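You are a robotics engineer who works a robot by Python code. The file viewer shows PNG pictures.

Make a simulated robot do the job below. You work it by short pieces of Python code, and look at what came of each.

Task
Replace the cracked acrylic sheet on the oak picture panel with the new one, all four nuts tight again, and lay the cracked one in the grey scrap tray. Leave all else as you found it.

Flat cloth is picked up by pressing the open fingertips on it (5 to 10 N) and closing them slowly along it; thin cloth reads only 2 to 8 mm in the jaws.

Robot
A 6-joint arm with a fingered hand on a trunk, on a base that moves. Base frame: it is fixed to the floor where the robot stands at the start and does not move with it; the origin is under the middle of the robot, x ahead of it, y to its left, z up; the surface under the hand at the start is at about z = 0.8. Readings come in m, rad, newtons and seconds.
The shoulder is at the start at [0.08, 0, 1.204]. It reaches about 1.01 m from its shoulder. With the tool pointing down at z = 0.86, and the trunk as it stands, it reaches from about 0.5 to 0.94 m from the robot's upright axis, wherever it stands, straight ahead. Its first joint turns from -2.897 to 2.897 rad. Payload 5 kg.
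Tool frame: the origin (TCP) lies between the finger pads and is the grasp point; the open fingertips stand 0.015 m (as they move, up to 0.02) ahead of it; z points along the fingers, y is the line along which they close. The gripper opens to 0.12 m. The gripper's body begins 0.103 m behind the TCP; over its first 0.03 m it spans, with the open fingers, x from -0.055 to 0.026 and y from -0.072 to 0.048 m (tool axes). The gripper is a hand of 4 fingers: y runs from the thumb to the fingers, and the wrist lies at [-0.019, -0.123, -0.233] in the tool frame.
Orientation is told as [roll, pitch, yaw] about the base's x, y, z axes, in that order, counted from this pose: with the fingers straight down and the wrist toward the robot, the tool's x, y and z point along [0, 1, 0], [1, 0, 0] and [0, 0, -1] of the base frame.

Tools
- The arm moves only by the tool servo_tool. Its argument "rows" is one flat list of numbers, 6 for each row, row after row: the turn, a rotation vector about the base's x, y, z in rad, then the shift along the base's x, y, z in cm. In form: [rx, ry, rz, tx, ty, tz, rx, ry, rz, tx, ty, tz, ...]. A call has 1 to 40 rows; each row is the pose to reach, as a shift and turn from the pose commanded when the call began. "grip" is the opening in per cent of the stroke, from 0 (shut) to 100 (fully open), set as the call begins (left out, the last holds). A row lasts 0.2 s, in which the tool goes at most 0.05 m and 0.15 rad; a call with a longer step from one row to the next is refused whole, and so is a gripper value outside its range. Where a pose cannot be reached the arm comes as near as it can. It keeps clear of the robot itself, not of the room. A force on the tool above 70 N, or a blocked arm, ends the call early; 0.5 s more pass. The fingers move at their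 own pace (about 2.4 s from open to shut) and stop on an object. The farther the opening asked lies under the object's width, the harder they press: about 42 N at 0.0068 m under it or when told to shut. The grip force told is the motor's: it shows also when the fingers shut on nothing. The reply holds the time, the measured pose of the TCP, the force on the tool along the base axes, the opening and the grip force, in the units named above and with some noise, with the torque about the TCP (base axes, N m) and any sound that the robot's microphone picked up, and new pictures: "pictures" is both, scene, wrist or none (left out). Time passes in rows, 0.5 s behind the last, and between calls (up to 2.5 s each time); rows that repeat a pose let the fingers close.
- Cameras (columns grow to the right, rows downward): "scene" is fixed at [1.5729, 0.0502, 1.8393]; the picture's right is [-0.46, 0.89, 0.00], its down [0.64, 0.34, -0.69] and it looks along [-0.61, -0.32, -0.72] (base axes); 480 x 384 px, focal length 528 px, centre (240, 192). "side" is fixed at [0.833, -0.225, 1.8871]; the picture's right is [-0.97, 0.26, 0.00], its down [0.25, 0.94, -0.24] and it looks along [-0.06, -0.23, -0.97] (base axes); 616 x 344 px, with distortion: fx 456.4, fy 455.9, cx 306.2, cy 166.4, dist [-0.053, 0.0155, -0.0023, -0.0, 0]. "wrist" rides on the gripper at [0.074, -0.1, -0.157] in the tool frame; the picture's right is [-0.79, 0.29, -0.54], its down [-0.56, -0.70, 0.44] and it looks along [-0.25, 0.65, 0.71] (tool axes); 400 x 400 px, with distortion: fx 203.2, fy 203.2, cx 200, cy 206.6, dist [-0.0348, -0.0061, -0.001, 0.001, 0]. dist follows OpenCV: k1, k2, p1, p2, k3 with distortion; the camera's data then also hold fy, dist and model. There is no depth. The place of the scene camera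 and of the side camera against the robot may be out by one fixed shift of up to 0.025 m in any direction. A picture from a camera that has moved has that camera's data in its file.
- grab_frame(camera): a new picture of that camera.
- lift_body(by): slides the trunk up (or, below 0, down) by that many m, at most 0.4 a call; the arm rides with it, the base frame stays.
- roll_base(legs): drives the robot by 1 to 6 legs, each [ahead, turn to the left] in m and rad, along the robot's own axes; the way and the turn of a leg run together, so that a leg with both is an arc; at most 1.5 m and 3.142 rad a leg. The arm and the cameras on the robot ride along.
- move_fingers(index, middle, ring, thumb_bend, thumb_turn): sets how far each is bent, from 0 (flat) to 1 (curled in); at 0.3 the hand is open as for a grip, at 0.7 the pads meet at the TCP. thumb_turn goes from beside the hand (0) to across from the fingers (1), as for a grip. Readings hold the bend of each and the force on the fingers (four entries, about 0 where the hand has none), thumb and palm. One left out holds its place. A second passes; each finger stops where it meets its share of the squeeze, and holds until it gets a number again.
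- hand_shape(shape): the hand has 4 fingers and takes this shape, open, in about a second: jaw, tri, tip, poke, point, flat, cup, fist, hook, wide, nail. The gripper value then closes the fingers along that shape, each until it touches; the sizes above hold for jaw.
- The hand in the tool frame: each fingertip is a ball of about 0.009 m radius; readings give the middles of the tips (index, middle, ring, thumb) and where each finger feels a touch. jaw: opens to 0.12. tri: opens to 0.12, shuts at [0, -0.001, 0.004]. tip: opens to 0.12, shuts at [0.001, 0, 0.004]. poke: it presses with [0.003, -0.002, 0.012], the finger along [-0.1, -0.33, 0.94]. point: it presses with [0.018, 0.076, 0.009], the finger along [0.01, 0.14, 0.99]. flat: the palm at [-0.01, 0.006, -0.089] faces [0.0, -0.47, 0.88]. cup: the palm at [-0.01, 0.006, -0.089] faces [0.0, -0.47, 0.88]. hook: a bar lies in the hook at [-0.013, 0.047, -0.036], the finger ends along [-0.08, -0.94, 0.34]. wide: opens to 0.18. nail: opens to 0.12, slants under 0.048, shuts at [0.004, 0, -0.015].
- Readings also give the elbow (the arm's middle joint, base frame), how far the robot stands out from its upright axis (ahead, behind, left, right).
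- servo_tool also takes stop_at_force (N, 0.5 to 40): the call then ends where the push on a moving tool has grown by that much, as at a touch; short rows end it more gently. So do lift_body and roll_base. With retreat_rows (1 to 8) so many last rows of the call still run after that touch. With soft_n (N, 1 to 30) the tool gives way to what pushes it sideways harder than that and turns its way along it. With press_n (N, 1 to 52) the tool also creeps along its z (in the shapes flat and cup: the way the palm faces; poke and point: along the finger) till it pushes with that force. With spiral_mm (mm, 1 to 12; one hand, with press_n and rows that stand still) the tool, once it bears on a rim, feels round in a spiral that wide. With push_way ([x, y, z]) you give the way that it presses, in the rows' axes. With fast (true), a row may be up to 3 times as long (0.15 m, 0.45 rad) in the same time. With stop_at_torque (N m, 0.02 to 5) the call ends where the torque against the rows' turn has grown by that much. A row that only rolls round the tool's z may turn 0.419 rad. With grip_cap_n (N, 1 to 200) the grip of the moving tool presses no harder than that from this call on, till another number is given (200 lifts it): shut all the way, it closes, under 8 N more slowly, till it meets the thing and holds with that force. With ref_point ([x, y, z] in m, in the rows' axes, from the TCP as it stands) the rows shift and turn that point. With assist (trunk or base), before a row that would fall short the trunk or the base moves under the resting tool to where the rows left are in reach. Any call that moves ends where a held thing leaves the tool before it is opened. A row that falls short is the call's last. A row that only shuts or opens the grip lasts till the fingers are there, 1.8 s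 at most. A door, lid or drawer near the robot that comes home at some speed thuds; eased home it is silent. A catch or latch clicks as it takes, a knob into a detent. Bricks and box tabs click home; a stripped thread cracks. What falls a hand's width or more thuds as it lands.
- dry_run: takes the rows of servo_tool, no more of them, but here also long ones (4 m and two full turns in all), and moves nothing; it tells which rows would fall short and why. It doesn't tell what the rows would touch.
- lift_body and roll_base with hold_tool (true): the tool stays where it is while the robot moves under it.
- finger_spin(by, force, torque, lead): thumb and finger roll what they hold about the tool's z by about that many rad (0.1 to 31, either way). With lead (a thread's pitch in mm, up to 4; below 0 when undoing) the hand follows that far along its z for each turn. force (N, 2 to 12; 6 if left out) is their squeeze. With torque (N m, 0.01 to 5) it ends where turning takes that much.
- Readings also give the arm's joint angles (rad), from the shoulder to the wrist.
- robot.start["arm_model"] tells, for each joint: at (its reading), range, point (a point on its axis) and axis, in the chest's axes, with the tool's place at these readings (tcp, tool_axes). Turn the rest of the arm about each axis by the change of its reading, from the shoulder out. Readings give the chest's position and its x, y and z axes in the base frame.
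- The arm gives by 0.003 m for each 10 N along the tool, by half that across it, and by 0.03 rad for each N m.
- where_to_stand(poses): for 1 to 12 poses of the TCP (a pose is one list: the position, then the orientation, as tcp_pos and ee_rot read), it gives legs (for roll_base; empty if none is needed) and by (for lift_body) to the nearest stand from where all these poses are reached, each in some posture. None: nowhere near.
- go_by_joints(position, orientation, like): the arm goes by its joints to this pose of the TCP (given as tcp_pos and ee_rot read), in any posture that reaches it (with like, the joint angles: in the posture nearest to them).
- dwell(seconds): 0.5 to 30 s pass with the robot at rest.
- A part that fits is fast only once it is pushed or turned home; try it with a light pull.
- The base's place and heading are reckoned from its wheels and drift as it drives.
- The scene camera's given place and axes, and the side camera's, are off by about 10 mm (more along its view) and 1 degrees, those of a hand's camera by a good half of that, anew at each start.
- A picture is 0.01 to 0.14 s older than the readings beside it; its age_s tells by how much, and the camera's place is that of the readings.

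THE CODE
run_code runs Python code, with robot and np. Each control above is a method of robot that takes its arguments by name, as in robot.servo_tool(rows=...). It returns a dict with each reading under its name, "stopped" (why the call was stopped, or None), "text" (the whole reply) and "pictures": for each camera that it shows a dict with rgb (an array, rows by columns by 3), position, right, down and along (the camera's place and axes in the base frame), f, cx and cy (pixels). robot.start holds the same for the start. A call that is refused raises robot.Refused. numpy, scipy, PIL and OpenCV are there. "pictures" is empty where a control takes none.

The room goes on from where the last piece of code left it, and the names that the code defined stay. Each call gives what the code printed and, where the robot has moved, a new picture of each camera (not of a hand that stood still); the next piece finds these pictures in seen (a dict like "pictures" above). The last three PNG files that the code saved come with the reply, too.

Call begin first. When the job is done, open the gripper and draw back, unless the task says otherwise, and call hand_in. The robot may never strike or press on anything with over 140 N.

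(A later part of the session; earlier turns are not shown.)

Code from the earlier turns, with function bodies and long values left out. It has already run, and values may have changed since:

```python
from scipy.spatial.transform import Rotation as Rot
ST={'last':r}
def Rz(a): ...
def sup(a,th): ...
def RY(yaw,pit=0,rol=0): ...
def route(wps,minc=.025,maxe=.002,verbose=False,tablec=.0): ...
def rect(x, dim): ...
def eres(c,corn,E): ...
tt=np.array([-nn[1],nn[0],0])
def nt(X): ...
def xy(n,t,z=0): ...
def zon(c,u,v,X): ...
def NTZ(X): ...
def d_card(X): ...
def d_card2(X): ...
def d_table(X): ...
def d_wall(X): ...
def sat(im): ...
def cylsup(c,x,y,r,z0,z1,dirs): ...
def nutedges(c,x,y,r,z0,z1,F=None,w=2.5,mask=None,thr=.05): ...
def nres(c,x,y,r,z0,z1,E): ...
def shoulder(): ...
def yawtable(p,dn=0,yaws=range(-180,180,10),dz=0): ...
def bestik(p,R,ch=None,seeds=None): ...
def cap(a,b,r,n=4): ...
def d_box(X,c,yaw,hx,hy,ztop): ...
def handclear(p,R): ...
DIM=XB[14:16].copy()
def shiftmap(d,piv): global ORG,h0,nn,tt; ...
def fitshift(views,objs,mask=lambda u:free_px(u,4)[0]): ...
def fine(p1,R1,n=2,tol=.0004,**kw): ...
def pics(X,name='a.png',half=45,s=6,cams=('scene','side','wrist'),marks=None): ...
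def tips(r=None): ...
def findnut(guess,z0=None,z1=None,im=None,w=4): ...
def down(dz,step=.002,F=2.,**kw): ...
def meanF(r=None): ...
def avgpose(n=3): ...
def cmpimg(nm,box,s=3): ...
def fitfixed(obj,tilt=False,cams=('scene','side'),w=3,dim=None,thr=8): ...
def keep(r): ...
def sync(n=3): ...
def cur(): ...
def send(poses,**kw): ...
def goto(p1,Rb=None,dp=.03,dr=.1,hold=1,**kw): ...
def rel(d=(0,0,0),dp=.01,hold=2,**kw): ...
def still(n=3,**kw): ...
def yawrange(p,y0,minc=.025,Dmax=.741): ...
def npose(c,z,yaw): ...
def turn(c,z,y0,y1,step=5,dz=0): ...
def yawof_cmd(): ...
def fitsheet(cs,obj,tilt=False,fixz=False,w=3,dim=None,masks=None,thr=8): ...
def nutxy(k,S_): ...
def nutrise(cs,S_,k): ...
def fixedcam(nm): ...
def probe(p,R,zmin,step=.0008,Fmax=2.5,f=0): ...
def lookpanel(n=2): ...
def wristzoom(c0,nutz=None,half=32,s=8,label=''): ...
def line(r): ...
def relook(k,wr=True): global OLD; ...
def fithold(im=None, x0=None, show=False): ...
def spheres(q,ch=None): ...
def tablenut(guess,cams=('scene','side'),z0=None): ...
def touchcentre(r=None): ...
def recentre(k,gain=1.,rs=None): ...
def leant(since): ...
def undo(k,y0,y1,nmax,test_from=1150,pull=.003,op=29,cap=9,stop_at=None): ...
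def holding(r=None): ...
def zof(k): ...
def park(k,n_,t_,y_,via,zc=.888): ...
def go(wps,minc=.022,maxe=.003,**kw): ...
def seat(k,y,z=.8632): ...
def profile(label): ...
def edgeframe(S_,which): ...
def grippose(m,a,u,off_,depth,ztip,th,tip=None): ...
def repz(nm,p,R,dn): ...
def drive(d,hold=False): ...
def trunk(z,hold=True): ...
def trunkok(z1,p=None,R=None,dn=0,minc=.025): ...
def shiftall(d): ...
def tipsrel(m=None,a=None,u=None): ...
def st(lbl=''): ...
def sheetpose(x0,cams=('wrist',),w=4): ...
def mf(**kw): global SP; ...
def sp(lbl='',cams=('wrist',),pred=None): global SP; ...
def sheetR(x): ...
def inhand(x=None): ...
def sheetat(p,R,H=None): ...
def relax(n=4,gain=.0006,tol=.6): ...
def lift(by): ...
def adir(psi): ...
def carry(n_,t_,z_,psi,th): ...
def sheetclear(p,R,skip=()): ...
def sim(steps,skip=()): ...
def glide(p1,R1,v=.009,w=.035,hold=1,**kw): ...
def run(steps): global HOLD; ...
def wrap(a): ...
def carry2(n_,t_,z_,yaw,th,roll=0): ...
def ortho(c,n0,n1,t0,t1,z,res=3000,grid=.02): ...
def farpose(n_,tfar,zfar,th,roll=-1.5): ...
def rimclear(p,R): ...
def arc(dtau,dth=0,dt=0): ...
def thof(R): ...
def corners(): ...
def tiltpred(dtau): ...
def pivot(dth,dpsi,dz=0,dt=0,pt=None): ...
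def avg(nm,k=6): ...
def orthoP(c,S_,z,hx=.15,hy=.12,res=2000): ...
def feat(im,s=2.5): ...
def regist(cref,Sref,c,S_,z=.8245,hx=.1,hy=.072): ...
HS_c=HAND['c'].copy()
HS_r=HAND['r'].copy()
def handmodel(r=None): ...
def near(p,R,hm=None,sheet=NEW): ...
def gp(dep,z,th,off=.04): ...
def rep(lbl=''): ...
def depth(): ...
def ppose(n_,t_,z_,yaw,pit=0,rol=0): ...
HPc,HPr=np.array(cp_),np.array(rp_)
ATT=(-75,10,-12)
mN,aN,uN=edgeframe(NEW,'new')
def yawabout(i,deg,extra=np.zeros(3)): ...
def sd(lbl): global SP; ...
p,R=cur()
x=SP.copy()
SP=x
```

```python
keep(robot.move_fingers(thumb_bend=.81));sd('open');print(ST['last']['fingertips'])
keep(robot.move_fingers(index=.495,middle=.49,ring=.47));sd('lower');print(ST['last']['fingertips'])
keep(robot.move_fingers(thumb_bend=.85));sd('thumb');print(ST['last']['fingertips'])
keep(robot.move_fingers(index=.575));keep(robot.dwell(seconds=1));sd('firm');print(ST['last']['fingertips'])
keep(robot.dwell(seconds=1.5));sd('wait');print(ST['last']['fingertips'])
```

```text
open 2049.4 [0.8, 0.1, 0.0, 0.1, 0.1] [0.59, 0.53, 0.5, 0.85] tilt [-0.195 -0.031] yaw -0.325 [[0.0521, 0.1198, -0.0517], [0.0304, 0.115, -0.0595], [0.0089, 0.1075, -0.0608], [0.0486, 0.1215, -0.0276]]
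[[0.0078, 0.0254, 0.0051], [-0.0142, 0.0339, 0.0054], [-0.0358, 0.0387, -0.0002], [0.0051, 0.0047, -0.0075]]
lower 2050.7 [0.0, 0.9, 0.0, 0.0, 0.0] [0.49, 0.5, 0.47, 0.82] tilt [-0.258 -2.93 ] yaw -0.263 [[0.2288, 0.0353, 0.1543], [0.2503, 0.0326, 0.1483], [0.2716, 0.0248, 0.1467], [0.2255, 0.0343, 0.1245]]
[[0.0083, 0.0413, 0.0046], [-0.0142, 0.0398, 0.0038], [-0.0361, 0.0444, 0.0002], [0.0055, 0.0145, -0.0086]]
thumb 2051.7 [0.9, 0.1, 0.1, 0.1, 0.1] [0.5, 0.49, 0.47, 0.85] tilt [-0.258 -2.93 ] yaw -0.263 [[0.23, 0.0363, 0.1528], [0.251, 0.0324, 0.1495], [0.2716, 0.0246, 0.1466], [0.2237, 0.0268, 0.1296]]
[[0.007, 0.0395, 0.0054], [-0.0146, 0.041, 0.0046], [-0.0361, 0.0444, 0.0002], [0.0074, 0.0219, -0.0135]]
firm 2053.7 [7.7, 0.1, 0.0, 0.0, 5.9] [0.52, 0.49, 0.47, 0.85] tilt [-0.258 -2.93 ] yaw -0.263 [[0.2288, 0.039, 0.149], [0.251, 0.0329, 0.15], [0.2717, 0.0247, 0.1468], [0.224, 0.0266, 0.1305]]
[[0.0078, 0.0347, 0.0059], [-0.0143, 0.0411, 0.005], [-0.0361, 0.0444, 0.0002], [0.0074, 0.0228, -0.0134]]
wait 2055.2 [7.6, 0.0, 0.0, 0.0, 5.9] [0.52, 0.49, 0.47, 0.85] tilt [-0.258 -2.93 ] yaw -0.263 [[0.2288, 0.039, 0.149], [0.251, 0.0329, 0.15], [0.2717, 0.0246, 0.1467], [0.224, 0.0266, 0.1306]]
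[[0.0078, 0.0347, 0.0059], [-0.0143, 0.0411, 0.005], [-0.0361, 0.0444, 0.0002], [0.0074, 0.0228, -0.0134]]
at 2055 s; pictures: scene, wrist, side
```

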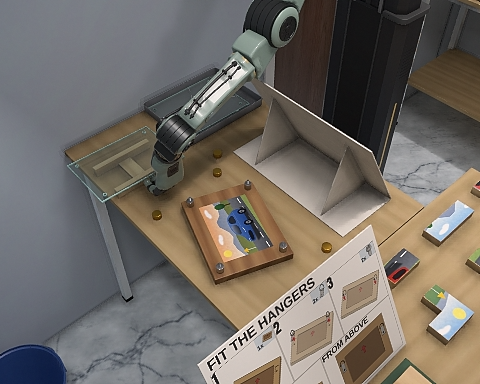

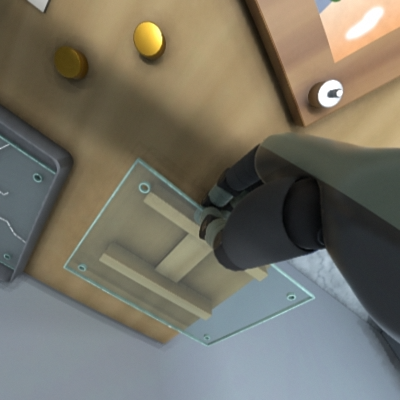

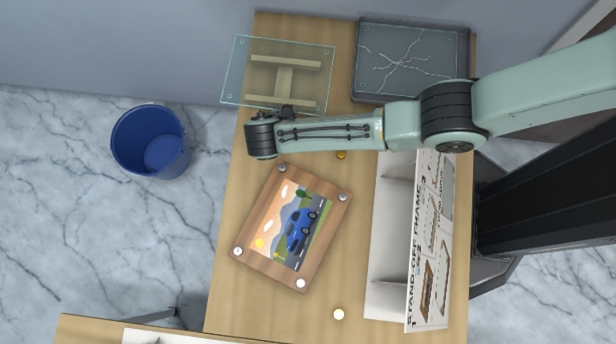

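```python
x=np.r_[xy(.985,-.382,.838),-.385,.1,0.]
f=fitfixed(x,tilt=True,w=5);print(f);f=fitfixed(f[0],tilt=True,cams=('scene','side','wrist'),w=5);print(f);SP=f[0];sd('now');print([nt(c).round(4) for c in rect(SP,DIM)]);print(ST['last'].get('touch'))
pics(tips()[0],half=30,s=8,marks=rect(SP,DIM))
```

```text
(array([ 0.7997, -0.7011,  0.8373, -0.3755,  0.0918,  0.005 ]), [109, 102], 0.07)
(array([ 0.8   , -0.7007,  0.8377, -0.3767,  0.092 ,  0.0048]), [108, 102, 104], 0.08)
now 2055.2 [7.6, 0.0, 0.0, 0.0, 5.9] [0.52, 0.49, 0.47, 0.85] tilt [0.094 0.007] yaw -0.377 [[0.0466, 0.0109, -0.0127], [0.0247, 0.0067, -0.0184], [0.0032, -0.0002, -0.02], [0.047, -0.0036, 0.0048]]
[array([ 0.8574, -0.4818,  0.8297]), array([ 0.8634, -0.2841,  0.8483]), array([ 1.1228, -0.2917,  0.8464]), array([ 1.1168, -0.4894,  0.8278])]
[[0.0089, 0.0293, 0.0034], None, None, [0.0044, 0.0277, -0.0061]]
at 2055 s; pictures: a.png
```

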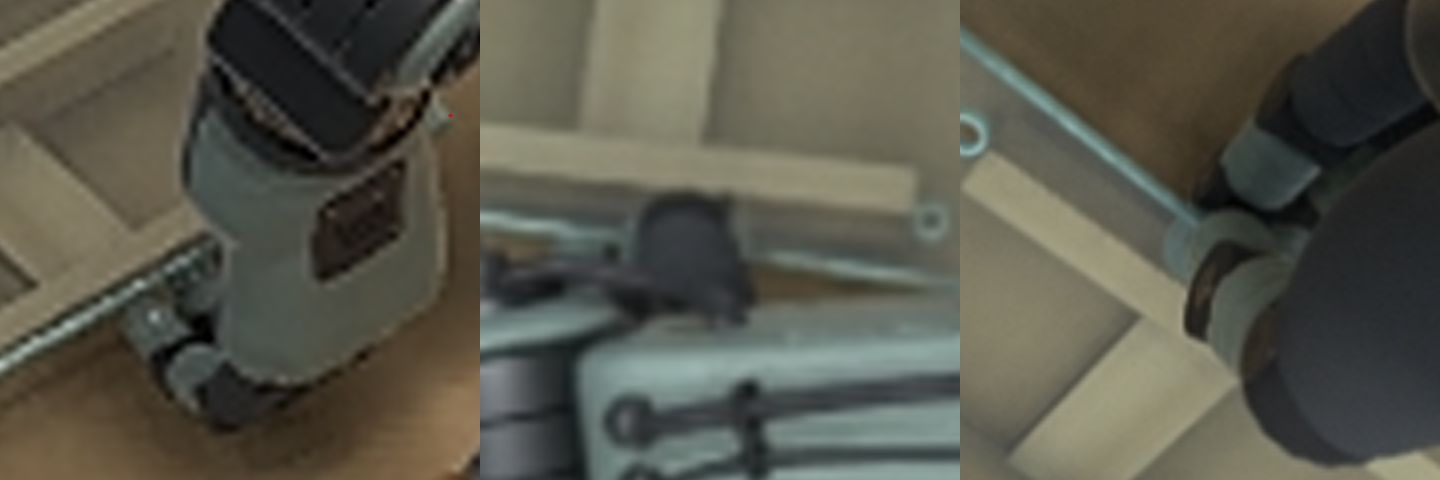

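```python
t0=ST['last']['t']
def sd(lbl,pred=None,lim=.01):
    global SP
    x0=SP if pred is None else pred
    f=fitfixed(x0,tilt=True,cams=('scene','side','wrist'),w=5)
    if np.linalg.norm(f[0][:3]-x0[:3])>lim or min(f[1])<15: print('LOST',f);raise RuntimeError('lost')
    SP=f[0];r=ST['last'];print(lbl,r['t'],r['finger forces'][:5],r['bend'][:4],'tilt',SP[4:].round(3),'yaw %.3f'%SP[3],depth().tolist())
keep(robot.move_fingers(index=.50));sd('index off')
keep(robot.move_fingers(thumb_bend=.78));sd('open')
glide(*yawabout(0,-11,np.array([0,0,.002])),w=.04,hold=0);sd('yaw-')
assert depth()[2,1]>.004
keep(robot.move_fingers(ring=.525,index=.475));sd('ring')
glide(*yawabout(2,13),w=.04,hold=0);sd('yaw+')
print([nt(x).round(4) for x in tips()])
```

```text
index off 2056.5 [4.8, 0.0, 0.0, 0.1, 3.5] [0.52, 0.49, 0.47, 0.84] tilt [0.103 0.006] yaw -0.376 [[0.0469, 0.0101, -0.0129], [0.0248, 0.0058, -0.0195], [0.0034, -0.0011, -0.0212], [0.046, -0.0017, 0.0052]]
open 2057.8 [0.9, 0.0, 0.0, 0.0, 0.0] [0.5, 0.49, 0.47, 0.8] tilt [0.088 0.006] yaw -0.389 [[0.0459, 0.0093, -0.014], [0.0267, 0.0072, -0.017], [0.0053, 0.0, -0.0186], [0.0458, 0.0105, 0.0167]]
yaw- 2059.3 [0.8, 0.2, 0.0, 0.0, 0.1] [0.51, 0.51, 0.47, 0.8] tilt [ 0.135 -0.004] yaw -0.348 [[0.0434, 0.0064, -0.0153], [0.0209, 0.0071, -0.0164], [-0.0014, 0.0057, -0.021], [0.0409, 0.0045, 0.0137]]
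ring 2060.8 [0.1, 0.1, 0.6, 0.0, 0.1] [0.48, 0.49, 0.49, 0.8] tilt [ 0.099 -0.006] yaw -0.359 [[0.0475, 0.0053, -0.0139], [0.0235, 0.0064, -0.0134], [0.0018, 0.0065, -0.013], [0.0434, 0.0045, 0.0196]]
yaw+ 2062.6 [0.6, 0.0, 0.7, 0.0, 0.0] [0.48, 0.49, 0.55, 0.8] tilt [ 0.161 -0.005] yaw -0.328 [[0.0442, 0.0089, -0.0232], [0.02, 0.0062, -0.0221], [0.0008, 0.0025, -0.0132], [0.0375, 0.0061, 0.0107]]
[array([ 0.9434, -0.3048,  0.8312]), array([ 0.9676, -0.3018,  0.8328]), array([ 0.9867, -0.2992,  0.8423]), array([ 0.95  , -0.3073,  0.8651])]
at 2063 s; pictures: scene, wrist, side
```

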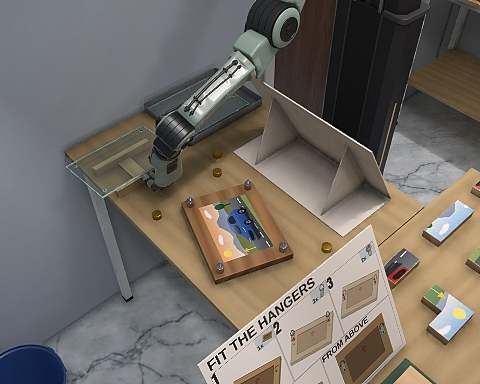

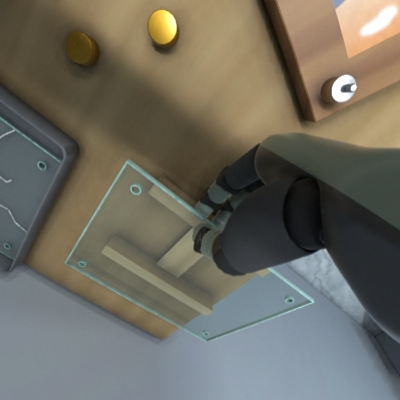

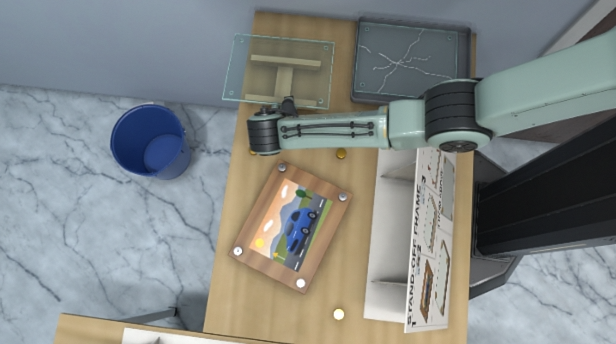

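```python
t0=ST['last']['t']
p,R=yawabout(2,-5,np.array([0,0,-.004]));glide(p,R,v=.003,w=.04,hold=0)
p,R=pivot(4,0,-.008,.0005,pt=ST['last']['fingertips'][1]);glide(p,R,v=.003,w=.04,hold=0);rep('low')
p,R=pivot(4,0,-.002,.004,pt=ST['last']['fingertips'][1]);glide(p,R,v=.003,w=.04,hold=0);rep('low')
keep(robot.move_fingers(ring=.47,index=.475));rep('ring')
p,R=pivot(3,0,.002,.012,pt=ST['last']['fingertips'][1]);glide(p,R,v=.005,hold=0);rep('out')
glide(*gp(-.006,.86,40),v=.008,hold=0);glide(*gp(.01,.92,50),hold=2)
x=np.r_[SP[:2],.8326,SP[3]];f=fitfixed(x,w=6);print(f);NEW=f[0].copy();print([nt(x).round(4) for x in rect(NEW,DIM)]);print(leant(t0))
```

```text
low F [ 0.2  1.5 -0.5] ff [0.0, 0.0, 0.9, 0.0, 0.2] bend [0.48, 0.49, 0.56, 0.8] tips [[0.0407, 0.027, 0.8183], [0.0164, 0.0259, 0.8202], [-0.0047, 0.0262, 0.8303], [0.0346, 0.0323, 0.852]] [None, None, [-0.0351, 0.0236, -0.0029], None]
low F [ 0.7  0.5 -1.7] ff [0.1, 0.1, 0.9, 0.0, 0.1] bend [0.48, 0.49, 0.51, 0.79] tips [[0.0403, 0.0225, 0.8172], [0.0165, 0.0221, 0.8185], [-0.0053, 0.0191, 0.8227], [0.0347, 0.0308, 0.8498]] [None, None, [-0.0363, 0.0307, 0.0011], None]
ring F [-0.1 -0.1 -0.4] ff [0.0, 0.0, 0.0, 0.0, 0.1] bend [0.47, 0.49, 0.47, 0.78] tips [[0.038, 0.02, 0.8162], [0.0161, 0.0222, 0.8189], [-0.0058, 0.0156, 0.8186], [0.0342, 0.0309, 0.851]] None
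out F [-0.5 -0.2 -0.3] ff [0.0, 0.1, 0.1, 0.0, 0.0] bend [0.47, 0.49, 0.47, 0.78] tips [[0.0372, 0.0083, 0.8172], [0.0152, 0.0108, 0.8198], [-0.0066, 0.0044, 0.8197], [0.0333, 0.0211, 0.8513]] None
(array([ 0.7956, -0.7118,  0.8327, -0.3341]), [119, 32], 0.08)
[array([ 0.8613, -0.5001,  0.8327]), array([ 0.8586, -0.3015,  0.8327]), array([ 1.1181, -0.2979,  0.8327]), array([ 1.1208, -0.4966,  0.8327])]
False
at 2072 s; pictures: scene, wrist, side
```

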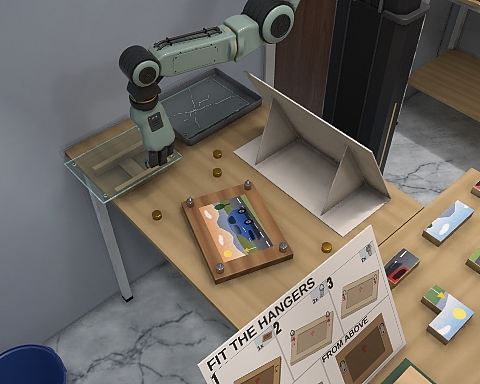

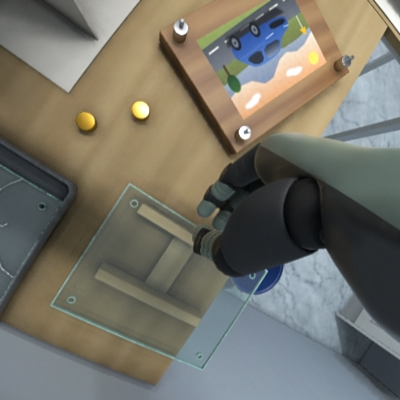

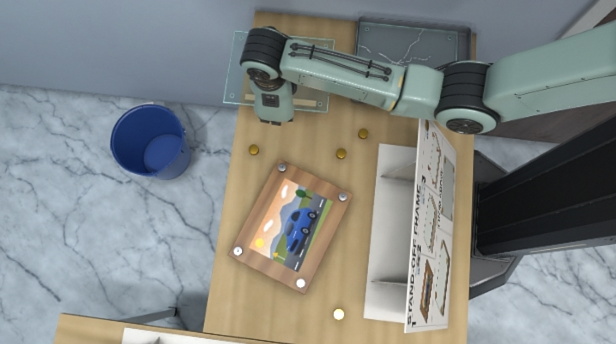

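```python
t0=ST['last']['t']
HAND={'c':HS_c,'r':HS_r}
go([(xy(.96,-.34,.94),RY(65,18,0)),(xy(.98,-.37,.94),RY(25,8,0))],minc=.04,dr=.12)
keep(robot.hand_shape(shape='point'));r=still(4)
HAND={'c':HPc,'r':HPr}
go([(xy(1.0,-.40,.94),RY(-25,10,-8)),ppose(.988,-.50,.92,*ATT),ppose(.988,-.516,.87,*ATT)],minc=.04,dr=.12)
for z in [.845,.8305]:
    glide(*ppose(.988,-.516,z,*ATT),v=.005,hold=1);r=ST['last'];print(z,meanF().round(1),r['finger forces'],nt(tips()[0]).round(4))
    assert max(r['finger forces'])<1 and np.linalg.norm(meanF())<2
for n_,t_ in [(.987,-.503),(.985,-.490),(.983,-.477)]:
    glide(*ppose(n_,t_,.831,*ATT),v=.003,hold=1);r=ST['last'];print(t_,meanF().round(1),r['finger forces'],nt(tips()[0]).round(4),r.get('touch'))
    x=NEW.copy();x[:3]+=tt*(nt(tips()[0])[1]+.008-nt(rect(NEW,DIM)[[0,3]].mean(0))[1]);f=fitfixed(x,w=4);NEW=f[0];print(f[1:],[nt(x).round(4)[:2] for x in rect(NEW,DIM)])
    assert np.linalg.norm(meanF())<4
glide(*ppose(.983,-.489,.834,*ATT),v=.005,hold=0)
go([ppose(.983,-.492,.88,*ATT),ppose(.982,-.49,.92,*ATT),(xy(1.0,-.40,.94),RY(-25,10,-8)),(xy(.98,-.37,.94),RY(25,8,0))],minc=.04,dr=.12)
keep(robot.hand_shape(shape='jaw'));r=still(6)
keep(robot.move_fingers(index=.478,middle=.478,ring=.425,thumb_bend=.68,thumb_turn=1));r=still(4);print(r['bend'],r['fingertips'])
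HAND={'c':HS_c,'r':HS_r}
f=fitfixed(NEW,w=4);NEW=f[0];print(f,[nt(x).round(4)[:2] for x in rect(NEW,DIM)])
NEW[2]=.8326;mN,aN,uN=edgeframe(NEW,'new')
go([(xy(.96,-.34,.94),RY(65,18,0)),gp(-.01,.90,42),gp(-.016,.87,38)],minc=.04,dr=.12)
SP=np.r_[NEW,0,0];sp();rep();print(leant(t0))
```

```text
route True {'card': (0.062, 'fore'), 'card2': (0.487, 'hand'), 'table': (0.102, 'tip'), 'wall': (0.115, 'wrist')}
route True {'card': (0.054, 'fore'), 'card2': (0.526, 'fore'), 'table': (0.056, 'hand'), 'wall': (0.06, 'hand')}
0.845 [0.2 0.3 0.2] [0.0, 0.0, 0.0, 0.1, 0.1, 0.1] [ 0.9894 -0.516   0.8451]
0.8305 [-0.7  0.  -0.3] [0.1, 0.0, 0.0, 0.0, 0.0, 0.0] [ 0.9896 -0.5152  0.8289]
-0.503 [-0.1 -1.3 -0.3] [0.6, 0.0, 0.1, 0.0, 0.0, 0.0] [ 0.9873 -0.5032  0.8284] [[0.0188, 0.0681, -0.0004], None, None, None]
([125, 64], 0.07) [array([ 0.8609, -0.4983]), array([ 0.8584, -0.2997]), array([ 1.118 , -0.2964]), array([ 1.1205, -0.4951])]
-0.49 [ 0.5 -0.1 -0.1] [0.5, 0.1, 0.0, 0.0, 0.0, 0.0] [ 0.9856 -0.4886  0.8308] [[0.0201, 0.0666, -0.0002], None, None, None]
([115, 62], 0.06) [array([ 0.8588, -0.4809]), array([ 0.8613, -0.2822]), array([ 1.1208, -0.2855]), array([ 1.1183, -0.4842])]
-0.477 [ 0.1 -0.8 -0.2] [0.7, 0.0, 0.0, 0.1, 0.0, 0.0] [ 0.9847 -0.4772  0.8302] [[0.0202, 0.0676, -0.0001], None, None, None]
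([111, 78], 0.07) [array([ 0.8576, -0.4669]), array([ 0.8627, -0.2683]), array([ 1.1222, -0.275 ]), array([ 1.1171, -0.4736])]
route True {'card': (0.053, 'fore'), 'card2': (0.523, 'fore'), 'table': (0.043, 'hand'), 'wall': (0.084, 'hand')}
[0.33, 0.47, 0.42, 0.69, 1.0] [[0.008, 0.0612, 0.0057], [-0.0151, 0.0444, 0.005], [-0.0358, 0.0522, 0.0001], [0.0, -0.0128, 0.0046]]
(array([ 0.8056, -0.6852,  0.8321, -0.3739]), [128, 84], 0.05) [array([ 0.8577, -0.4665]), array([ 0.8628, -0.2679]), array([ 1.1223, -0.2747]), array([ 1.1171, -0.4733])]
route True {'card': (0.06, 'fore'), 'card2': (0.403, 'wrist'), 'table': (0.035, 'tip'), 'wall': (0.116, 'wrist')}
 sheet (array([ 0.8061, -0.6851,  0.8325, -0.3762, -0.0029,  0.0028]), [115], 0.05) [0.8332 0.8326 0.8319 0.8325]
 F [-0.1  0.1  0.3] ff [0.1, 0.0, 0.1, 0.0, 0.1] bend [0.33, 0.47, 0.42, 0.69] tips [[0.0416, -0.0333, 0.8473], [0.0185, -0.0234, 0.8609], [-0.0022, -0.032, 0.8578], [0.0336, 0.0115, 0.9062]] None
False
at 2106 s; pictures: scene, wrist, side
```

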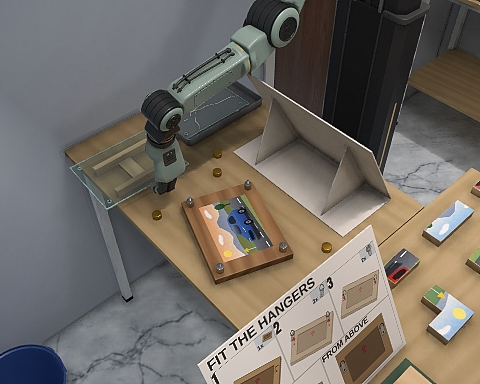

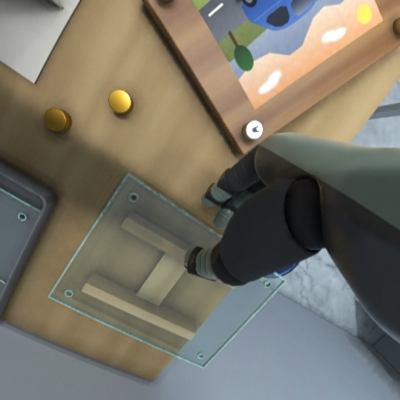

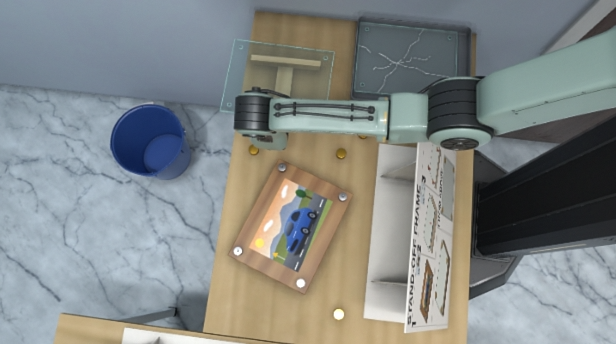

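```python
keep(robot.move_fingers(index=.478,middle=.48));r=still(3);print(r['bend'],r['fingertips'])
NEW=np.array([.8059,-.6851,.8326,-.375]);mN,aN,uN=edgeframe(NEW,'new')
TI=np.array(r['fingertips'][0])
def gq(dep,z,th,roll,off=.04,tip=None):
    R=Rot.from_rotvec(aN*np.radians(roll)).as_matrix()@sup(aN,th);X=mN+uN*off+aN*dep;X[2]=z
    return X-R@(TI if tip is None else tip),R
wps=[gq(-.016,.835,36,12),gq(-.013,.816,33,12),gq(0,.8145,29,12),gq(.028,.8145,28,12),gq(.028,.831,24,0)]
print(route(wps))
for w in wps: print(near(*w),[(w[0]+w[1]@np.array(x))[2].round(4) for x in r['fingertips']])
```

```text
[0.33, 0.48, 0.42, 0.69, 1.0] [[0.008, 0.0612, 0.0057], [-0.0154, 0.0423, 0.0052], [-0.0358, 0.0522, 0.0001], [0.0, -0.0128, 0.0046]]
(False, {'card': (0.02, 'fore'), 'card2': (0.384, 'wrist'), 'table': (0.002, 'tip'), 'wall': (0.246, 'tip')}, array([-0.0724,  0.5473,  0.    ,  0.7313, -0.5184, -1.3502, -1.3651]))
{'table': 0.0217, 'panel': 0.0397, 'studs': 0.0422, 'nuts': 0.0474, 'rest': 0.0416, 'sheet': 0.0142} [np.float64(0.835), np.float64(0.8551), np.float64(0.8544), np.float64(0.8959)]
{'table': 0.0015, 'panel': 0.0306, 'studs': 0.0328, 'nuts': 0.0357, 'rest': 0.033, 'sheet': 0.001} [np.float64(0.816), np.float64(0.8366), np.float64(0.8355), np.float64(0.879)]
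{'table': -0.0016, 'panel': 0.0372, 'studs': 0.0337, 'nuts': 0.0382, 'rest': 0.0212, 'sheet': -0.0074} [np.float64(0.8145), np.float64(0.8358), np.float64(0.834), np.float64(0.88)]
{'table': -0.002, 'panel': 0.0598, 'studs': 0.0553, 'nuts': 0.0572, 'rest': -0.0021, 'sheet': -0.01} [np.float64(0.8145), np.float64(0.8359), np.float64(0.834), np.float64(0.8806)]
{'table': 0.0128, 'panel': 0.0633, 'studs': 0.0572, 'nuts': 0.056, 'rest': 0.0019, 'sheet': -0.009} [np.float64(0.831), np.float64(0.8485), np.float64(0.8415), np.float64(0.899)]
at 2107 s; pictures: scene, wrist, side
```

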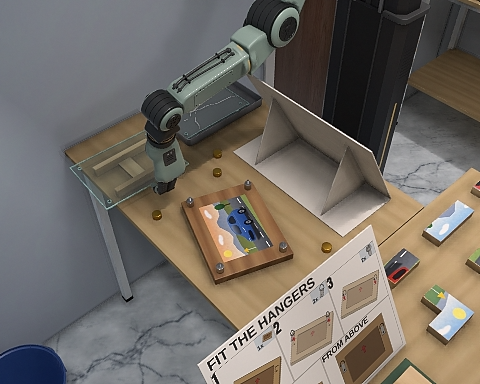

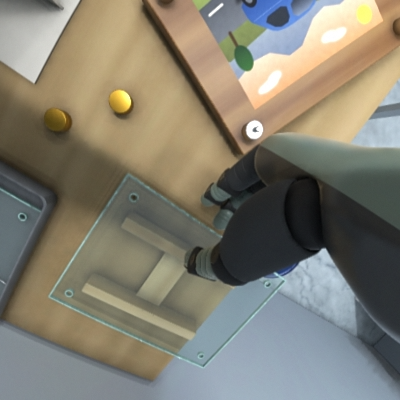

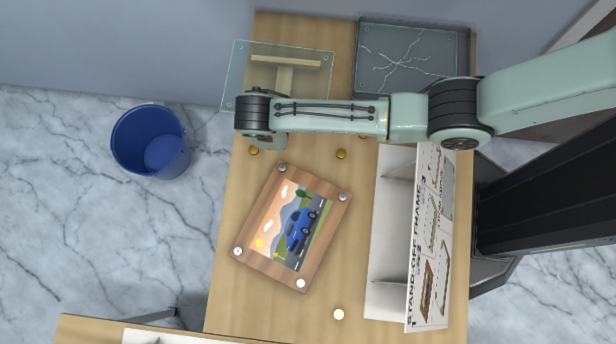

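```python
keep(robot.move_fingers(index=.48));r=still(3);print(r['bend'],r['fingertips'])
if r['bend'][0]<.45:
    keep(robot.move_fingers(index=.3,middle=.33));r=still(2);print(r['bend'])
    keep(robot.move_fingers(index=.48));r=still(2);print(r['bend'])
    keep(robot.move_fingers(middle=.48));r=still(2);print(r['bend'],r['fingertips'])
TI=np.array(r['fingertips'][0])
for b in [0,-.015,-.03]:
  for ro in [9,12]:
    print(b,ro);wps=[gq(-.016,.835,36,ro),gq(-.013,.816,33,ro),gq(.028,.8145,28,ro),gq(.028,.831,24,0)]
    sim([('base',b)]+[('tool',*w) for w in wps])
```

```text
[0.48, 0.48, 0.42, 0.69, 1.0] [[0.0075, 0.042, 0.0043], [-0.0154, 0.0423, 0.0052], [-0.0358, 0.0522, 0.0001], [0.0, -0.0128, 0.0046]]
0 9
base err 0.0000 j4 0.97 j6 1.47 j7 1.49 [-0.06  0.49  0.    0.97 -0.26 -1.47 -1.49] {'table': (0.046, 'tip')}
tool err 0.0000 j4 1.01 j6 1.42 j7 1.47 [-0.07  0.37  0.    1.06 -0.32 -1.31 -1.41] {'card': (0.031, 'fore'), 'table': (0.023, 'tip')}
tool err 0.0000 j4 0.94 j6 1.24 j7 1.35 [-0.09  0.4   0.    0.94 -0.38 -1.24 -1.35] {'card': (0.031, 'fore'), 'table': (0.004, 'tip')}
tool err 0.0000 j4 0.87 j6 1.22 j7 1.34 [-0.06  0.42  0.    0.87 -0.48 -1.2  -1.33] {'card': (0.031, 'fore'), 'table': (0.002, 'tip')}
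tool err 0.0000 j4 0.59 j6 1.27 j7 1.32 [-0.08  0.59  0.    0.59 -0.53 -1.27 -1.31] {'card': (0.044, 'fore'), 'table': (0.005, 'tip')}
0 12
base err 0.0000 j4 0.97 j6 1.47 j7 1.49 [-0.06  0.49  0.    0.97 -0.26 -1.47 -1.49] {'table': (0.046, 'tip')}
tool err 0.0000 j4 1.02 j6 1.43 j7 1.47 [-0.07  0.33  0.    1.12 -0.32 -1.28 -1.4 ] {'card': (0.024, 'fore'), 'table': (0.023, 'tip')}
tool err 0.0000 j4 1.01 j6 1.22 j7 1.33 [-0.09  0.36  0.    1.01 -0.39 -1.22 -1.33] {'card': (0.021, 'fore'), 'table': (0.004, 'tip')}
tool err 0.0000 j4 0.94 j6 1.20 j7 1.32 [-0.06  0.37  0.    0.94 -0.49 -1.18 -1.31] {'card': (0.021, 'fore'), 'table': (0.002, 'tip')}
tool err 0.0000 j4 0.59 j6 1.27 j7 1.32 [-0.08  0.59  0.    0.59 -0.53 -1.27 -1.31] {'card': (0.032, 'fore'), 'table': (0.006, 'tip')}
-0.015 9
base err 0.0000 j4 0.87 j6 1.47 j7 1.48 [-0.06  0.54  0.    0.87 -0.26 -1.44 -1.48] {'table': (0.046, 'tip')}
tool err 0.0000 j4 0.92 j6 1.39 j7 1.46 [-0.07  0.42  0.    0.98 -0.32 -1.28 -1.41] {'card': (0.039, 'fore'), 'table': (0.023, 'tip')}
tool err 0.0000 j4 0.85 j6 1.21 j7 1.33 [-0.09  0.46  0.    0.85 -0.39 -1.21 -1.33] {'card': (0.039, 'fore'), 'table': (0.004, 'tip')}
tool err 0.0000 j4 0.78 j6 1.19 j7 1.32 [-0.06  0.48  0.    0.78 -0.49 -1.17 -1.31] {'card': (0.04, 'fore'), 'table': (0.002, 'tip')}
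tool err 0.0000 j4 0.36 j6 1.21 j7 1.30 [-0.08  0.71  0.    0.36 -0.55 -1.18 -1.25] {'card': (0.056, 'fore'), 'table': (0.005, 'tip')}
-0.015 12
base err 0.0000 j4 0.87 j6 1.47 j7 1.48 [-0.06  0.54  0.    0.87 -0.26 -1.44 -1.48] {'table': (0.046, 'tip')}
tool err 0.0000 j4 0.93 j6 1.40 j7 1.46 [-0.07  0.38  0.    1.05 -0.33 -1.26 -1.4 ] {'card': (0.029, 'fore'), 'table': (0.023, 'tip')}
tool err 0.0000 j4 0.93 j6 1.19 j7 1.32 [-0.09  0.41  0.    0.93 -0.4  -1.19 -1.32] {'card': (0.028, 'fore'), 'table': (0.004, 'tip')}
tool err 0.0000 j4 0.86 j6 1.17 j7 1.31 [-0.06  0.43  0.    0.86 -0.49 -1.15 -1.3 ] {'card': (0.028, 'fore'), 'table': (0.002, 'tip')}
tool err 0.0000 j4 0.36 j6 1.21 j7 1.30 [-0.08  0.71  0.    0.36 -0.55 -1.18 -1.25] {'card': (0.041, 'fore'), 'table': (0.006, 'tip')}
-0.03 9
base err 0.0000 j4 0.76 j6 1.46 j7 1.48 [-0.06  0.6   0.    0.76 -0.27 -1.39 -1.47] {'table': (0.046, 'tip')}
tool err 0.0000 j4 0.82 j6 1.35 j7 1.45 [-0.07  0.47  0.    0.9  -0.32 -1.25 -1.4 ] {'card': (0.047, 'fore'), 'table': (0.023, 'tip')}
tool err 0.0000 j4 0.75 j6 1.17 j7 1.32 [-0.09  0.52  0.    0.75 -0.39 -1.17 -1.32] {'card': (0.05, 'fore'), 'table': (0.004, 'tip')}
tool err 0.0000 j4 0.66 j6 1.15 j7 1.30 [-0.05  0.55  0.    0.66 -0.5  -1.12 -1.28] {'card': (0.051, 'fore'), 'table': (0.002, 'tip')}
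tool err 0.0072 j4 0.21 j6 1.13 j7 1.27 [-0.08  0.79  0.    0.21 -0.57 -1.1  -1.21] {'table': (0.005, 'tip')}
-0.03 12
base err 0.0000 j4 0.76 j6 1.46 j7 1.48 [-0.06  0.6   0.    0.76 -0.27 -1.39 -1.47] {'table': (0.046, 'tip')}
tool err 0.0000 j4 0.83 j6 1.36 j7 1.45 [-0.07  0.42  0.    0.97 -0.33 -1.23 -1.39] {'card': (0.036, 'fore'), 'table': (0.023, 'tip')}
tool err 0.0000 j4 0.84 j6 1.15 j7 1.31 [-0.09  0.46  0.    0.84 -0.4  -1.15 -1.31] {'card': (0.036, 'fore'), 'table': (0.004, 'tip')}
tool err 0.0000 j4 0.76 j6 1.14 j7 1.29 [-0.05  0.49  0.    0.76 -0.5  -1.11 -1.28] {'card': (0.037, 'fore'), 'table': (0.002, 'tip')}
tool err 0.0072 j4 0.21 j6 1.14 j7 1.27 [-0.08  0.79  0.    0.21 -0.57 -1.1  -1.21] {'card': (0.053, 'fore'), 'table': (0.006, 'tip')}
at 2109 s; pictures: scene, wrist, side
```

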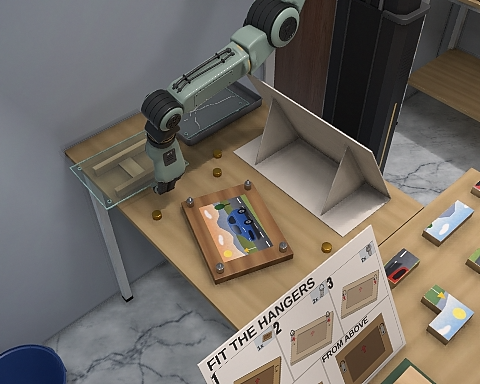

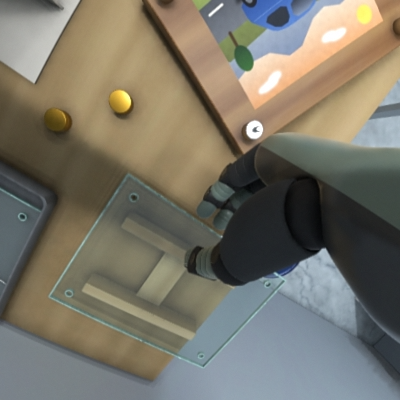

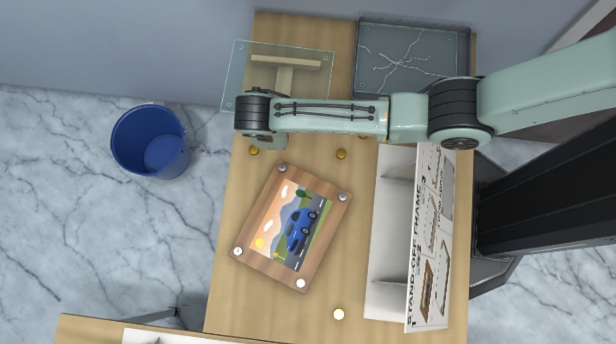

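```python
t0=ST['last']['t'];RO=9
for a in [(-.017,.835,36),(-.014,.819,33),(-.004,.816,29)]:
    glide(*gq(*a,RO),v=.006,hold=1);rep(a);assert max(ST['last']['finger forces'])<1.5 and not leant(t0)
for z in [.815,.814,.8132,.8124,.8116]:
    glide(*gq(-.004,z,28,RO),v=.003,hold=2);rep(z)
    if max(ST['last']['finger forces'])>.5: break
```

```text
(-0.017, 0.835, 36) F [ 0.  -0.1 -0.5] ff [0.0, 0.0, 0.1, 0.1, 0.0] bend [0.48, 0.48, 0.42, 0.69] tips [[0.0415, -0.0181, 0.8358], [0.0187, -0.0173, 0.8385], [-0.0023, -0.0271, 0.8366], [0.041, 0.0142, 0.8807]] None
(-0.014, 0.819, 33) F [ 0.   0.2 -0.4] ff [0.0, 0.0, 0.0, 0.0, 0.0] bend [0.48, 0.48, 0.42, 0.69] tips [[0.0419, -0.014, 0.8195], [0.0192, -0.0133, 0.8223], [-0.0018, -0.0229, 0.82], [0.0416, 0.0163, 0.8658]] None
(-0.004, 0.816, 29) F [0.4 0.1 0.5] ff [0.0, 0.0, 0.1, 0.0, 0.1] bend [0.48, 0.48, 0.42, 0.69] tips [[0.0416, -0.0048, 0.8167], [0.0189, -0.0041, 0.8195], [-0.0022, -0.0134, 0.8166], [0.0416, 0.0223, 0.8649]] None
0.815 F [ 0.2 -0.   0.3] ff [0.0, 0.0, 0.0, 0.0, 0.1] bend [0.48, 0.48, 0.42, 0.69] tips [[0.042, -0.0042, 0.8162], [0.0193, -0.0036, 0.8192], [-0.0018, -0.0129, 0.8161], [0.0422, 0.0218, 0.865]] None
0.814 F [ 0.3 -0.1 -0.3] ff [0.0, 0.1, 0.0, 0.0, 0.0] bend [0.48, 0.48, 0.42, 0.69] tips [[0.0399, -0.004, 0.8145], [0.0172, -0.0034, 0.8175], [-0.0039, -0.0126, 0.8144], [0.0401, 0.022, 0.8633]] None
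0.8132 F [ 0.1 -0.1  1.1] ff [0.0, 1.2, 0.0, 0.0, 0.1] bend [0.48, 0.48, 0.42, 0.69] tips [[0.0409, -0.0044, 0.8129], [0.0195, -0.0043, 0.8169], [-0.003, -0.0129, 0.8129], [0.0411, 0.0217, 0.8617]] [None, [-0.0141, 0.0661, -0.0044], None, None]
at 2115 s; pictures: scene, wrist, side
```

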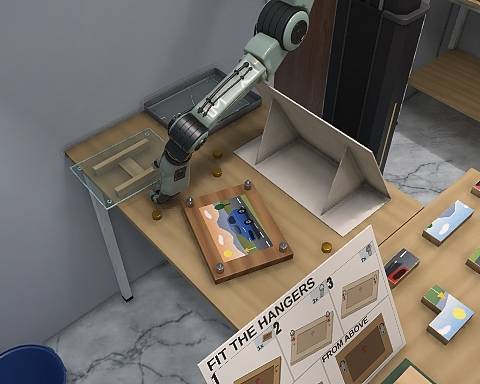

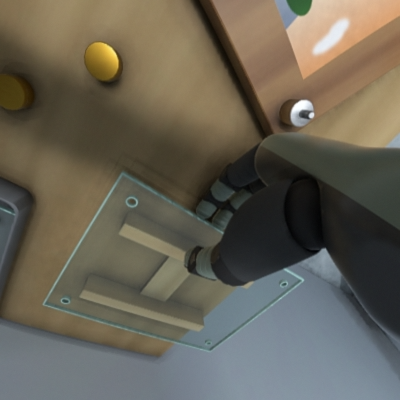

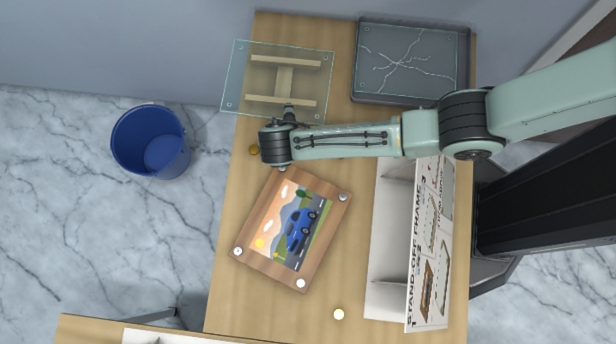

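```python
t0=ST['last']['t']
for dep in [.002,.012,.019,.023,.026,.029]:
    glide(*gq(dep,.8141,28,RO),v=.004,hold=1);rep(dep)
    T=ST['last'].get('touch')
    if T and (T[0] is not None or max(ST['last']['finger forces'])>3): break
SP=np.r_[NEW,0,0];sd('in')
```

```text
0.002 F [ 0.6  0.2 -0.2] ff [0.0, 0.1, 0.0, 0.0, 0.1] bend [0.48, 0.47, 0.42, 0.69] tips [[0.04, 0.0024, 0.8148], [0.018, 0.0028, 0.8163], [-0.0039, -0.0061, 0.8147], [0.0402, 0.0284, 0.8636]] None
0.012 F [-0.6 -0.8  0.1] ff [0.0, 0.1, 0.1, 0.0, 0.1] bend [0.48, 0.48, 0.42, 0.69] tips [[0.0401, 0.0114, 0.8133], [0.018, 0.0105, 0.8165], [-0.0037, 0.0027, 0.8132], [0.0402, 0.0373, 0.8621]] None
0.019 F [ 0.3  1.  -0.1] ff [0.0, 0.0, 0.1, 0.0, 0.0] bend [0.48, 0.48, 0.42, 0.69] tips [[0.0408, 0.0189, 0.8133], [0.0182, 0.02, 0.8166], [-0.003, 0.0102, 0.8132], [0.041, 0.0448, 0.8621]] None
0.023 F [-0.2 -0.6  0. ] ff [0.1, 0.1, 0.0, 0.0, 0.0] bend [0.48, 0.48, 0.42, 0.69] tips [[0.0397, 0.0225, 0.8137], [0.0171, 0.0237, 0.817], [-0.0042, 0.014, 0.8136], [0.0399, 0.0485, 0.8625]] None
0.026 F [-0.1  0.8 -0.9] ff [1.1, 0.0, 0.0, 0.1, 0.0] bend [0.47, 0.48, 0.42, 0.69] tips [[0.0391, 0.026, 0.8136], [0.0176, 0.027, 0.8175], [-0.0037, 0.0172, 0.8141], [0.0403, 0.0517, 0.863]] [[0.0078, 0.0405, -0.0261], None, None, None]
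in 2119.9 [1.1, 0.0, 0.0, 0.1, 0.0] [0.47, 0.48, 0.42, 0.69] tilt [0.    0.004] yaw -0.375 [[0.0391, 0.026, -0.02], [0.0176, 0.027, -0.016], [-0.0037, 0.0173, -0.0193], [0.0405, 0.0518, 0.0295]]
at 2120 s; pictures: scene, wrist, side
```

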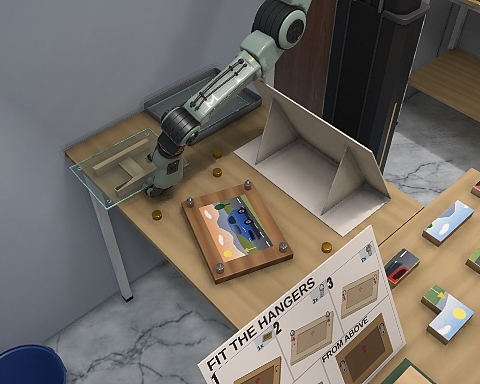

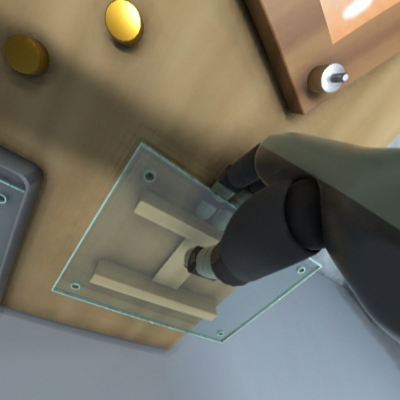

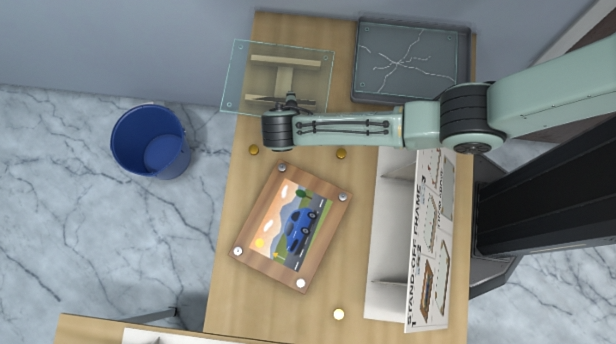

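```python
t0=ST['last']['t']
keep(robot.move_fingers(thumb_bend=.80));rep('thumb')
glide(*gq(.0258,.8275,23,0),v=.008,w=.04,hold=0)
keep(robot.move_fingers(index=.50,thumb_bend=.855));rep('thumb86')
keep(robot.move_fingers(index=.575));rep('index')
keep(robot.dwell(seconds=.8));x=SP.copy();x[4]=.09;x[2]=.837;x[:3]+=aN*.003;sd('firm',pred=x);print(ST['last']['fingertips'],ST['last'].get('touch'))
```

```text
thumb F [-0.1  0.4 -0.5] ff [1.0, 0.1, 0.0, 0.0, 0.0] bend [0.48, 0.48, 0.42, 0.81] tips [[0.039, 0.0272, 0.8157], [0.0176, 0.027, 0.8174], [-0.0037, 0.0173, 0.8139], [0.0426, 0.0312, 0.8456]] [[0.0061, 0.0412, -0.0265], None, None, None]
thumb86 F [ 0.   0.2 -0.6] ff [2.5, 0.1, 0.0, 0.0, 1.7] bend [0.51, 0.49, 0.42, 0.85] tips [[0.0402, 0.0277, 0.8312], [0.0199, 0.0256, 0.8284], [-0.0026, 0.0165, 0.8204], [0.0403, 0.0168, 0.8533]] [[0.0088, 0.0373, -0.0191], None, None, [0.0074, 0.0303, -0.0101]]
index F [ 0.4 -0.   0.1] ff [7.9, 0.1, 0.1, 0.0, 6.6] bend [0.54, 0.49, 0.42, 0.85] tips [[0.04, 0.0296, 0.8374], [0.0197, 0.0253, 0.8289], [-0.0027, 0.0167, 0.8201], [0.0405, 0.0186, 0.856]] [[0.0068, 0.0262, 0.0031], None, None, [0.0069, 0.0255, -0.0102]]
LOST (array([ 0.8102, -0.6996,  0.836 , -0.4266,  0.0731,  0.0101]), [97, 112, 107], 0.29)
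Traceback (most recent call last):
  File "code142", line 6, in <module>
    keep(robot.dwell(seconds=.8));x=SP.copy();x[4]=.09;x[2]=.837;x[:3]+=aN*.003;sd('firm',pred=x);print(ST['last']['fingertips'],ST['last'].get('touch'))
                                                                                ~~^^^^^^^^^^^^^^^
  File "code135", line 6, in sd
    if np.linalg.norm(f[0][:3]-x0[:3])>lim or min(f[1])<15: print('LOST',f);raise RuntimeError('lost')
                                                                            ^^^^^^^^^^^^^^^^^^^^^^^^^^
RuntimeError: lost
at 2126 s; pictures: scene, wrist, side
```

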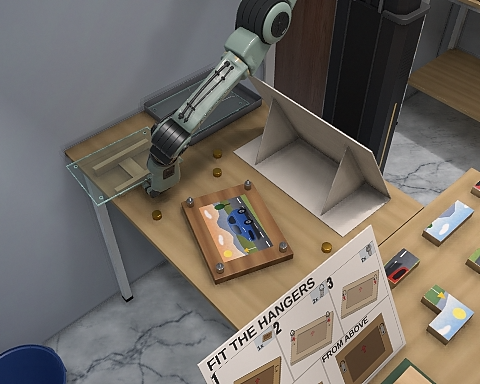

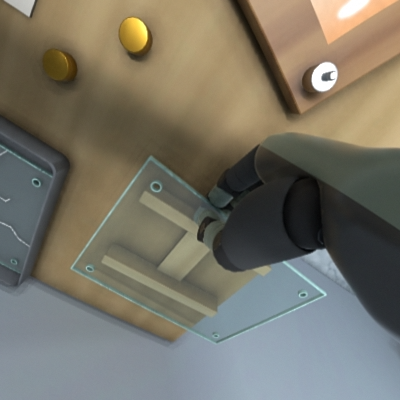

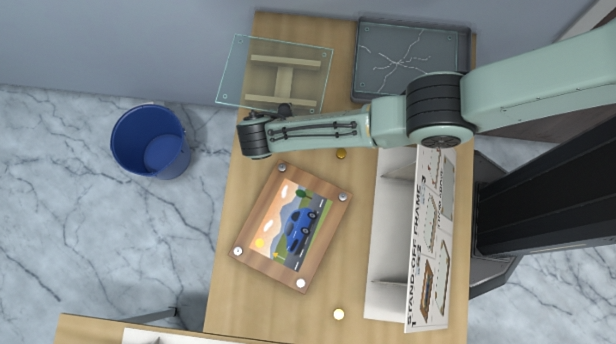

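```python
x=np.array([0.8102,-0.6996,0.838,-0.4266,0.1,0.01])
for i in range(2):
    f=fitfixed(x,tilt=True,cams=('scene','side','wrist'),w=6);x=f[0];print(f)
SP=x;sd('firm');print(ST['last']['fingertips'],ST['last'].get('touch'),[nt(c).round(4) for c in rect(SP,DIM)])
```

```text
(array([ 0.8102, -0.6996,  0.836 , -0.4264,  0.073 ,  0.01  ]), [97, 111, 106], 0.31)
(array([ 0.8102, -0.6996,  0.8361, -0.4265,  0.0734,  0.0104]), [97, 109, 108], 0.3)
firm 2126.2 [11.4, 0.0, 0.1, 0.1, 10.0] [0.53, 0.49, 0.42, 0.84] tilt [0.073 0.01 ] yaw -0.427 [[0.054, 0.0204, -0.0076], [0.0334, 0.0158, -0.0136], [0.0113, 0.0067, -0.0229], [0.0549, 0.0076, 0.0105]]
[[0.0074, 0.0336, 0.0059], [-0.0134, 0.0406, 0.0045], [-0.0358, 0.0522, 0.0001], [0.0075, 0.0207, -0.0122]] [[0.0069, 0.0274, 0.0042], None, None, [0.007, 0.0273, -0.0091]] [array([ 0.8621, -0.4711,  0.8301]), array([ 0.8777, -0.2736,  0.8446]), array([ 1.1365, -0.294 ,  0.842 ]), array([ 1.1208, -0.4915,  0.8275])]
at 2126 s; pictures: none, as the robot has not moved
```

```python
x0=np.array([0.8102,-0.6996,0.8385,-0.4266,0.115,0.01])
for cams in [('wrist',),('scene','side'),('scene','side','wrist')]:
    f=fitfixed(x0,tilt=True,cams=cams,w=6);print(cams,f)
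fw=fitfixed(x0,tilt=True,cams=('wrist',),w=6)[0];ff=fitfixed(x0,tilt=True,w=6)[0]
print(ST['last']['tcp_pos'],cur()[0],ST['last']['chest position'],ST['last']['robot x, y, heading'])
pics(SP[:3],half=70,s=3.5,marks=rect(ff,DIM))
```

```text
('wrist',) (array([ 0.8112, -0.6982,  0.8374, -0.4295,  0.0861,  0.027 ]), [101], 0.04)
('scene', 'side') (array([ 0.8096, -0.6989,  0.8391, -0.4247,  0.0721,  0.0404]), [97, 115], 0.1)
('scene', 'side', 'wrist') (array([ 0.8102, -0.6996,  0.836 , -0.4266,  0.0734,  0.0104]), [96, 113, 107], 0.3)
[0.798, -0.6145, 0.868] [ 0.7983 -0.6157  0.8678] [0.2651, -0.2838, 1.5587] [0.2624, -0.2836, -0.371]
at 2126 s; pictures: a.png
```

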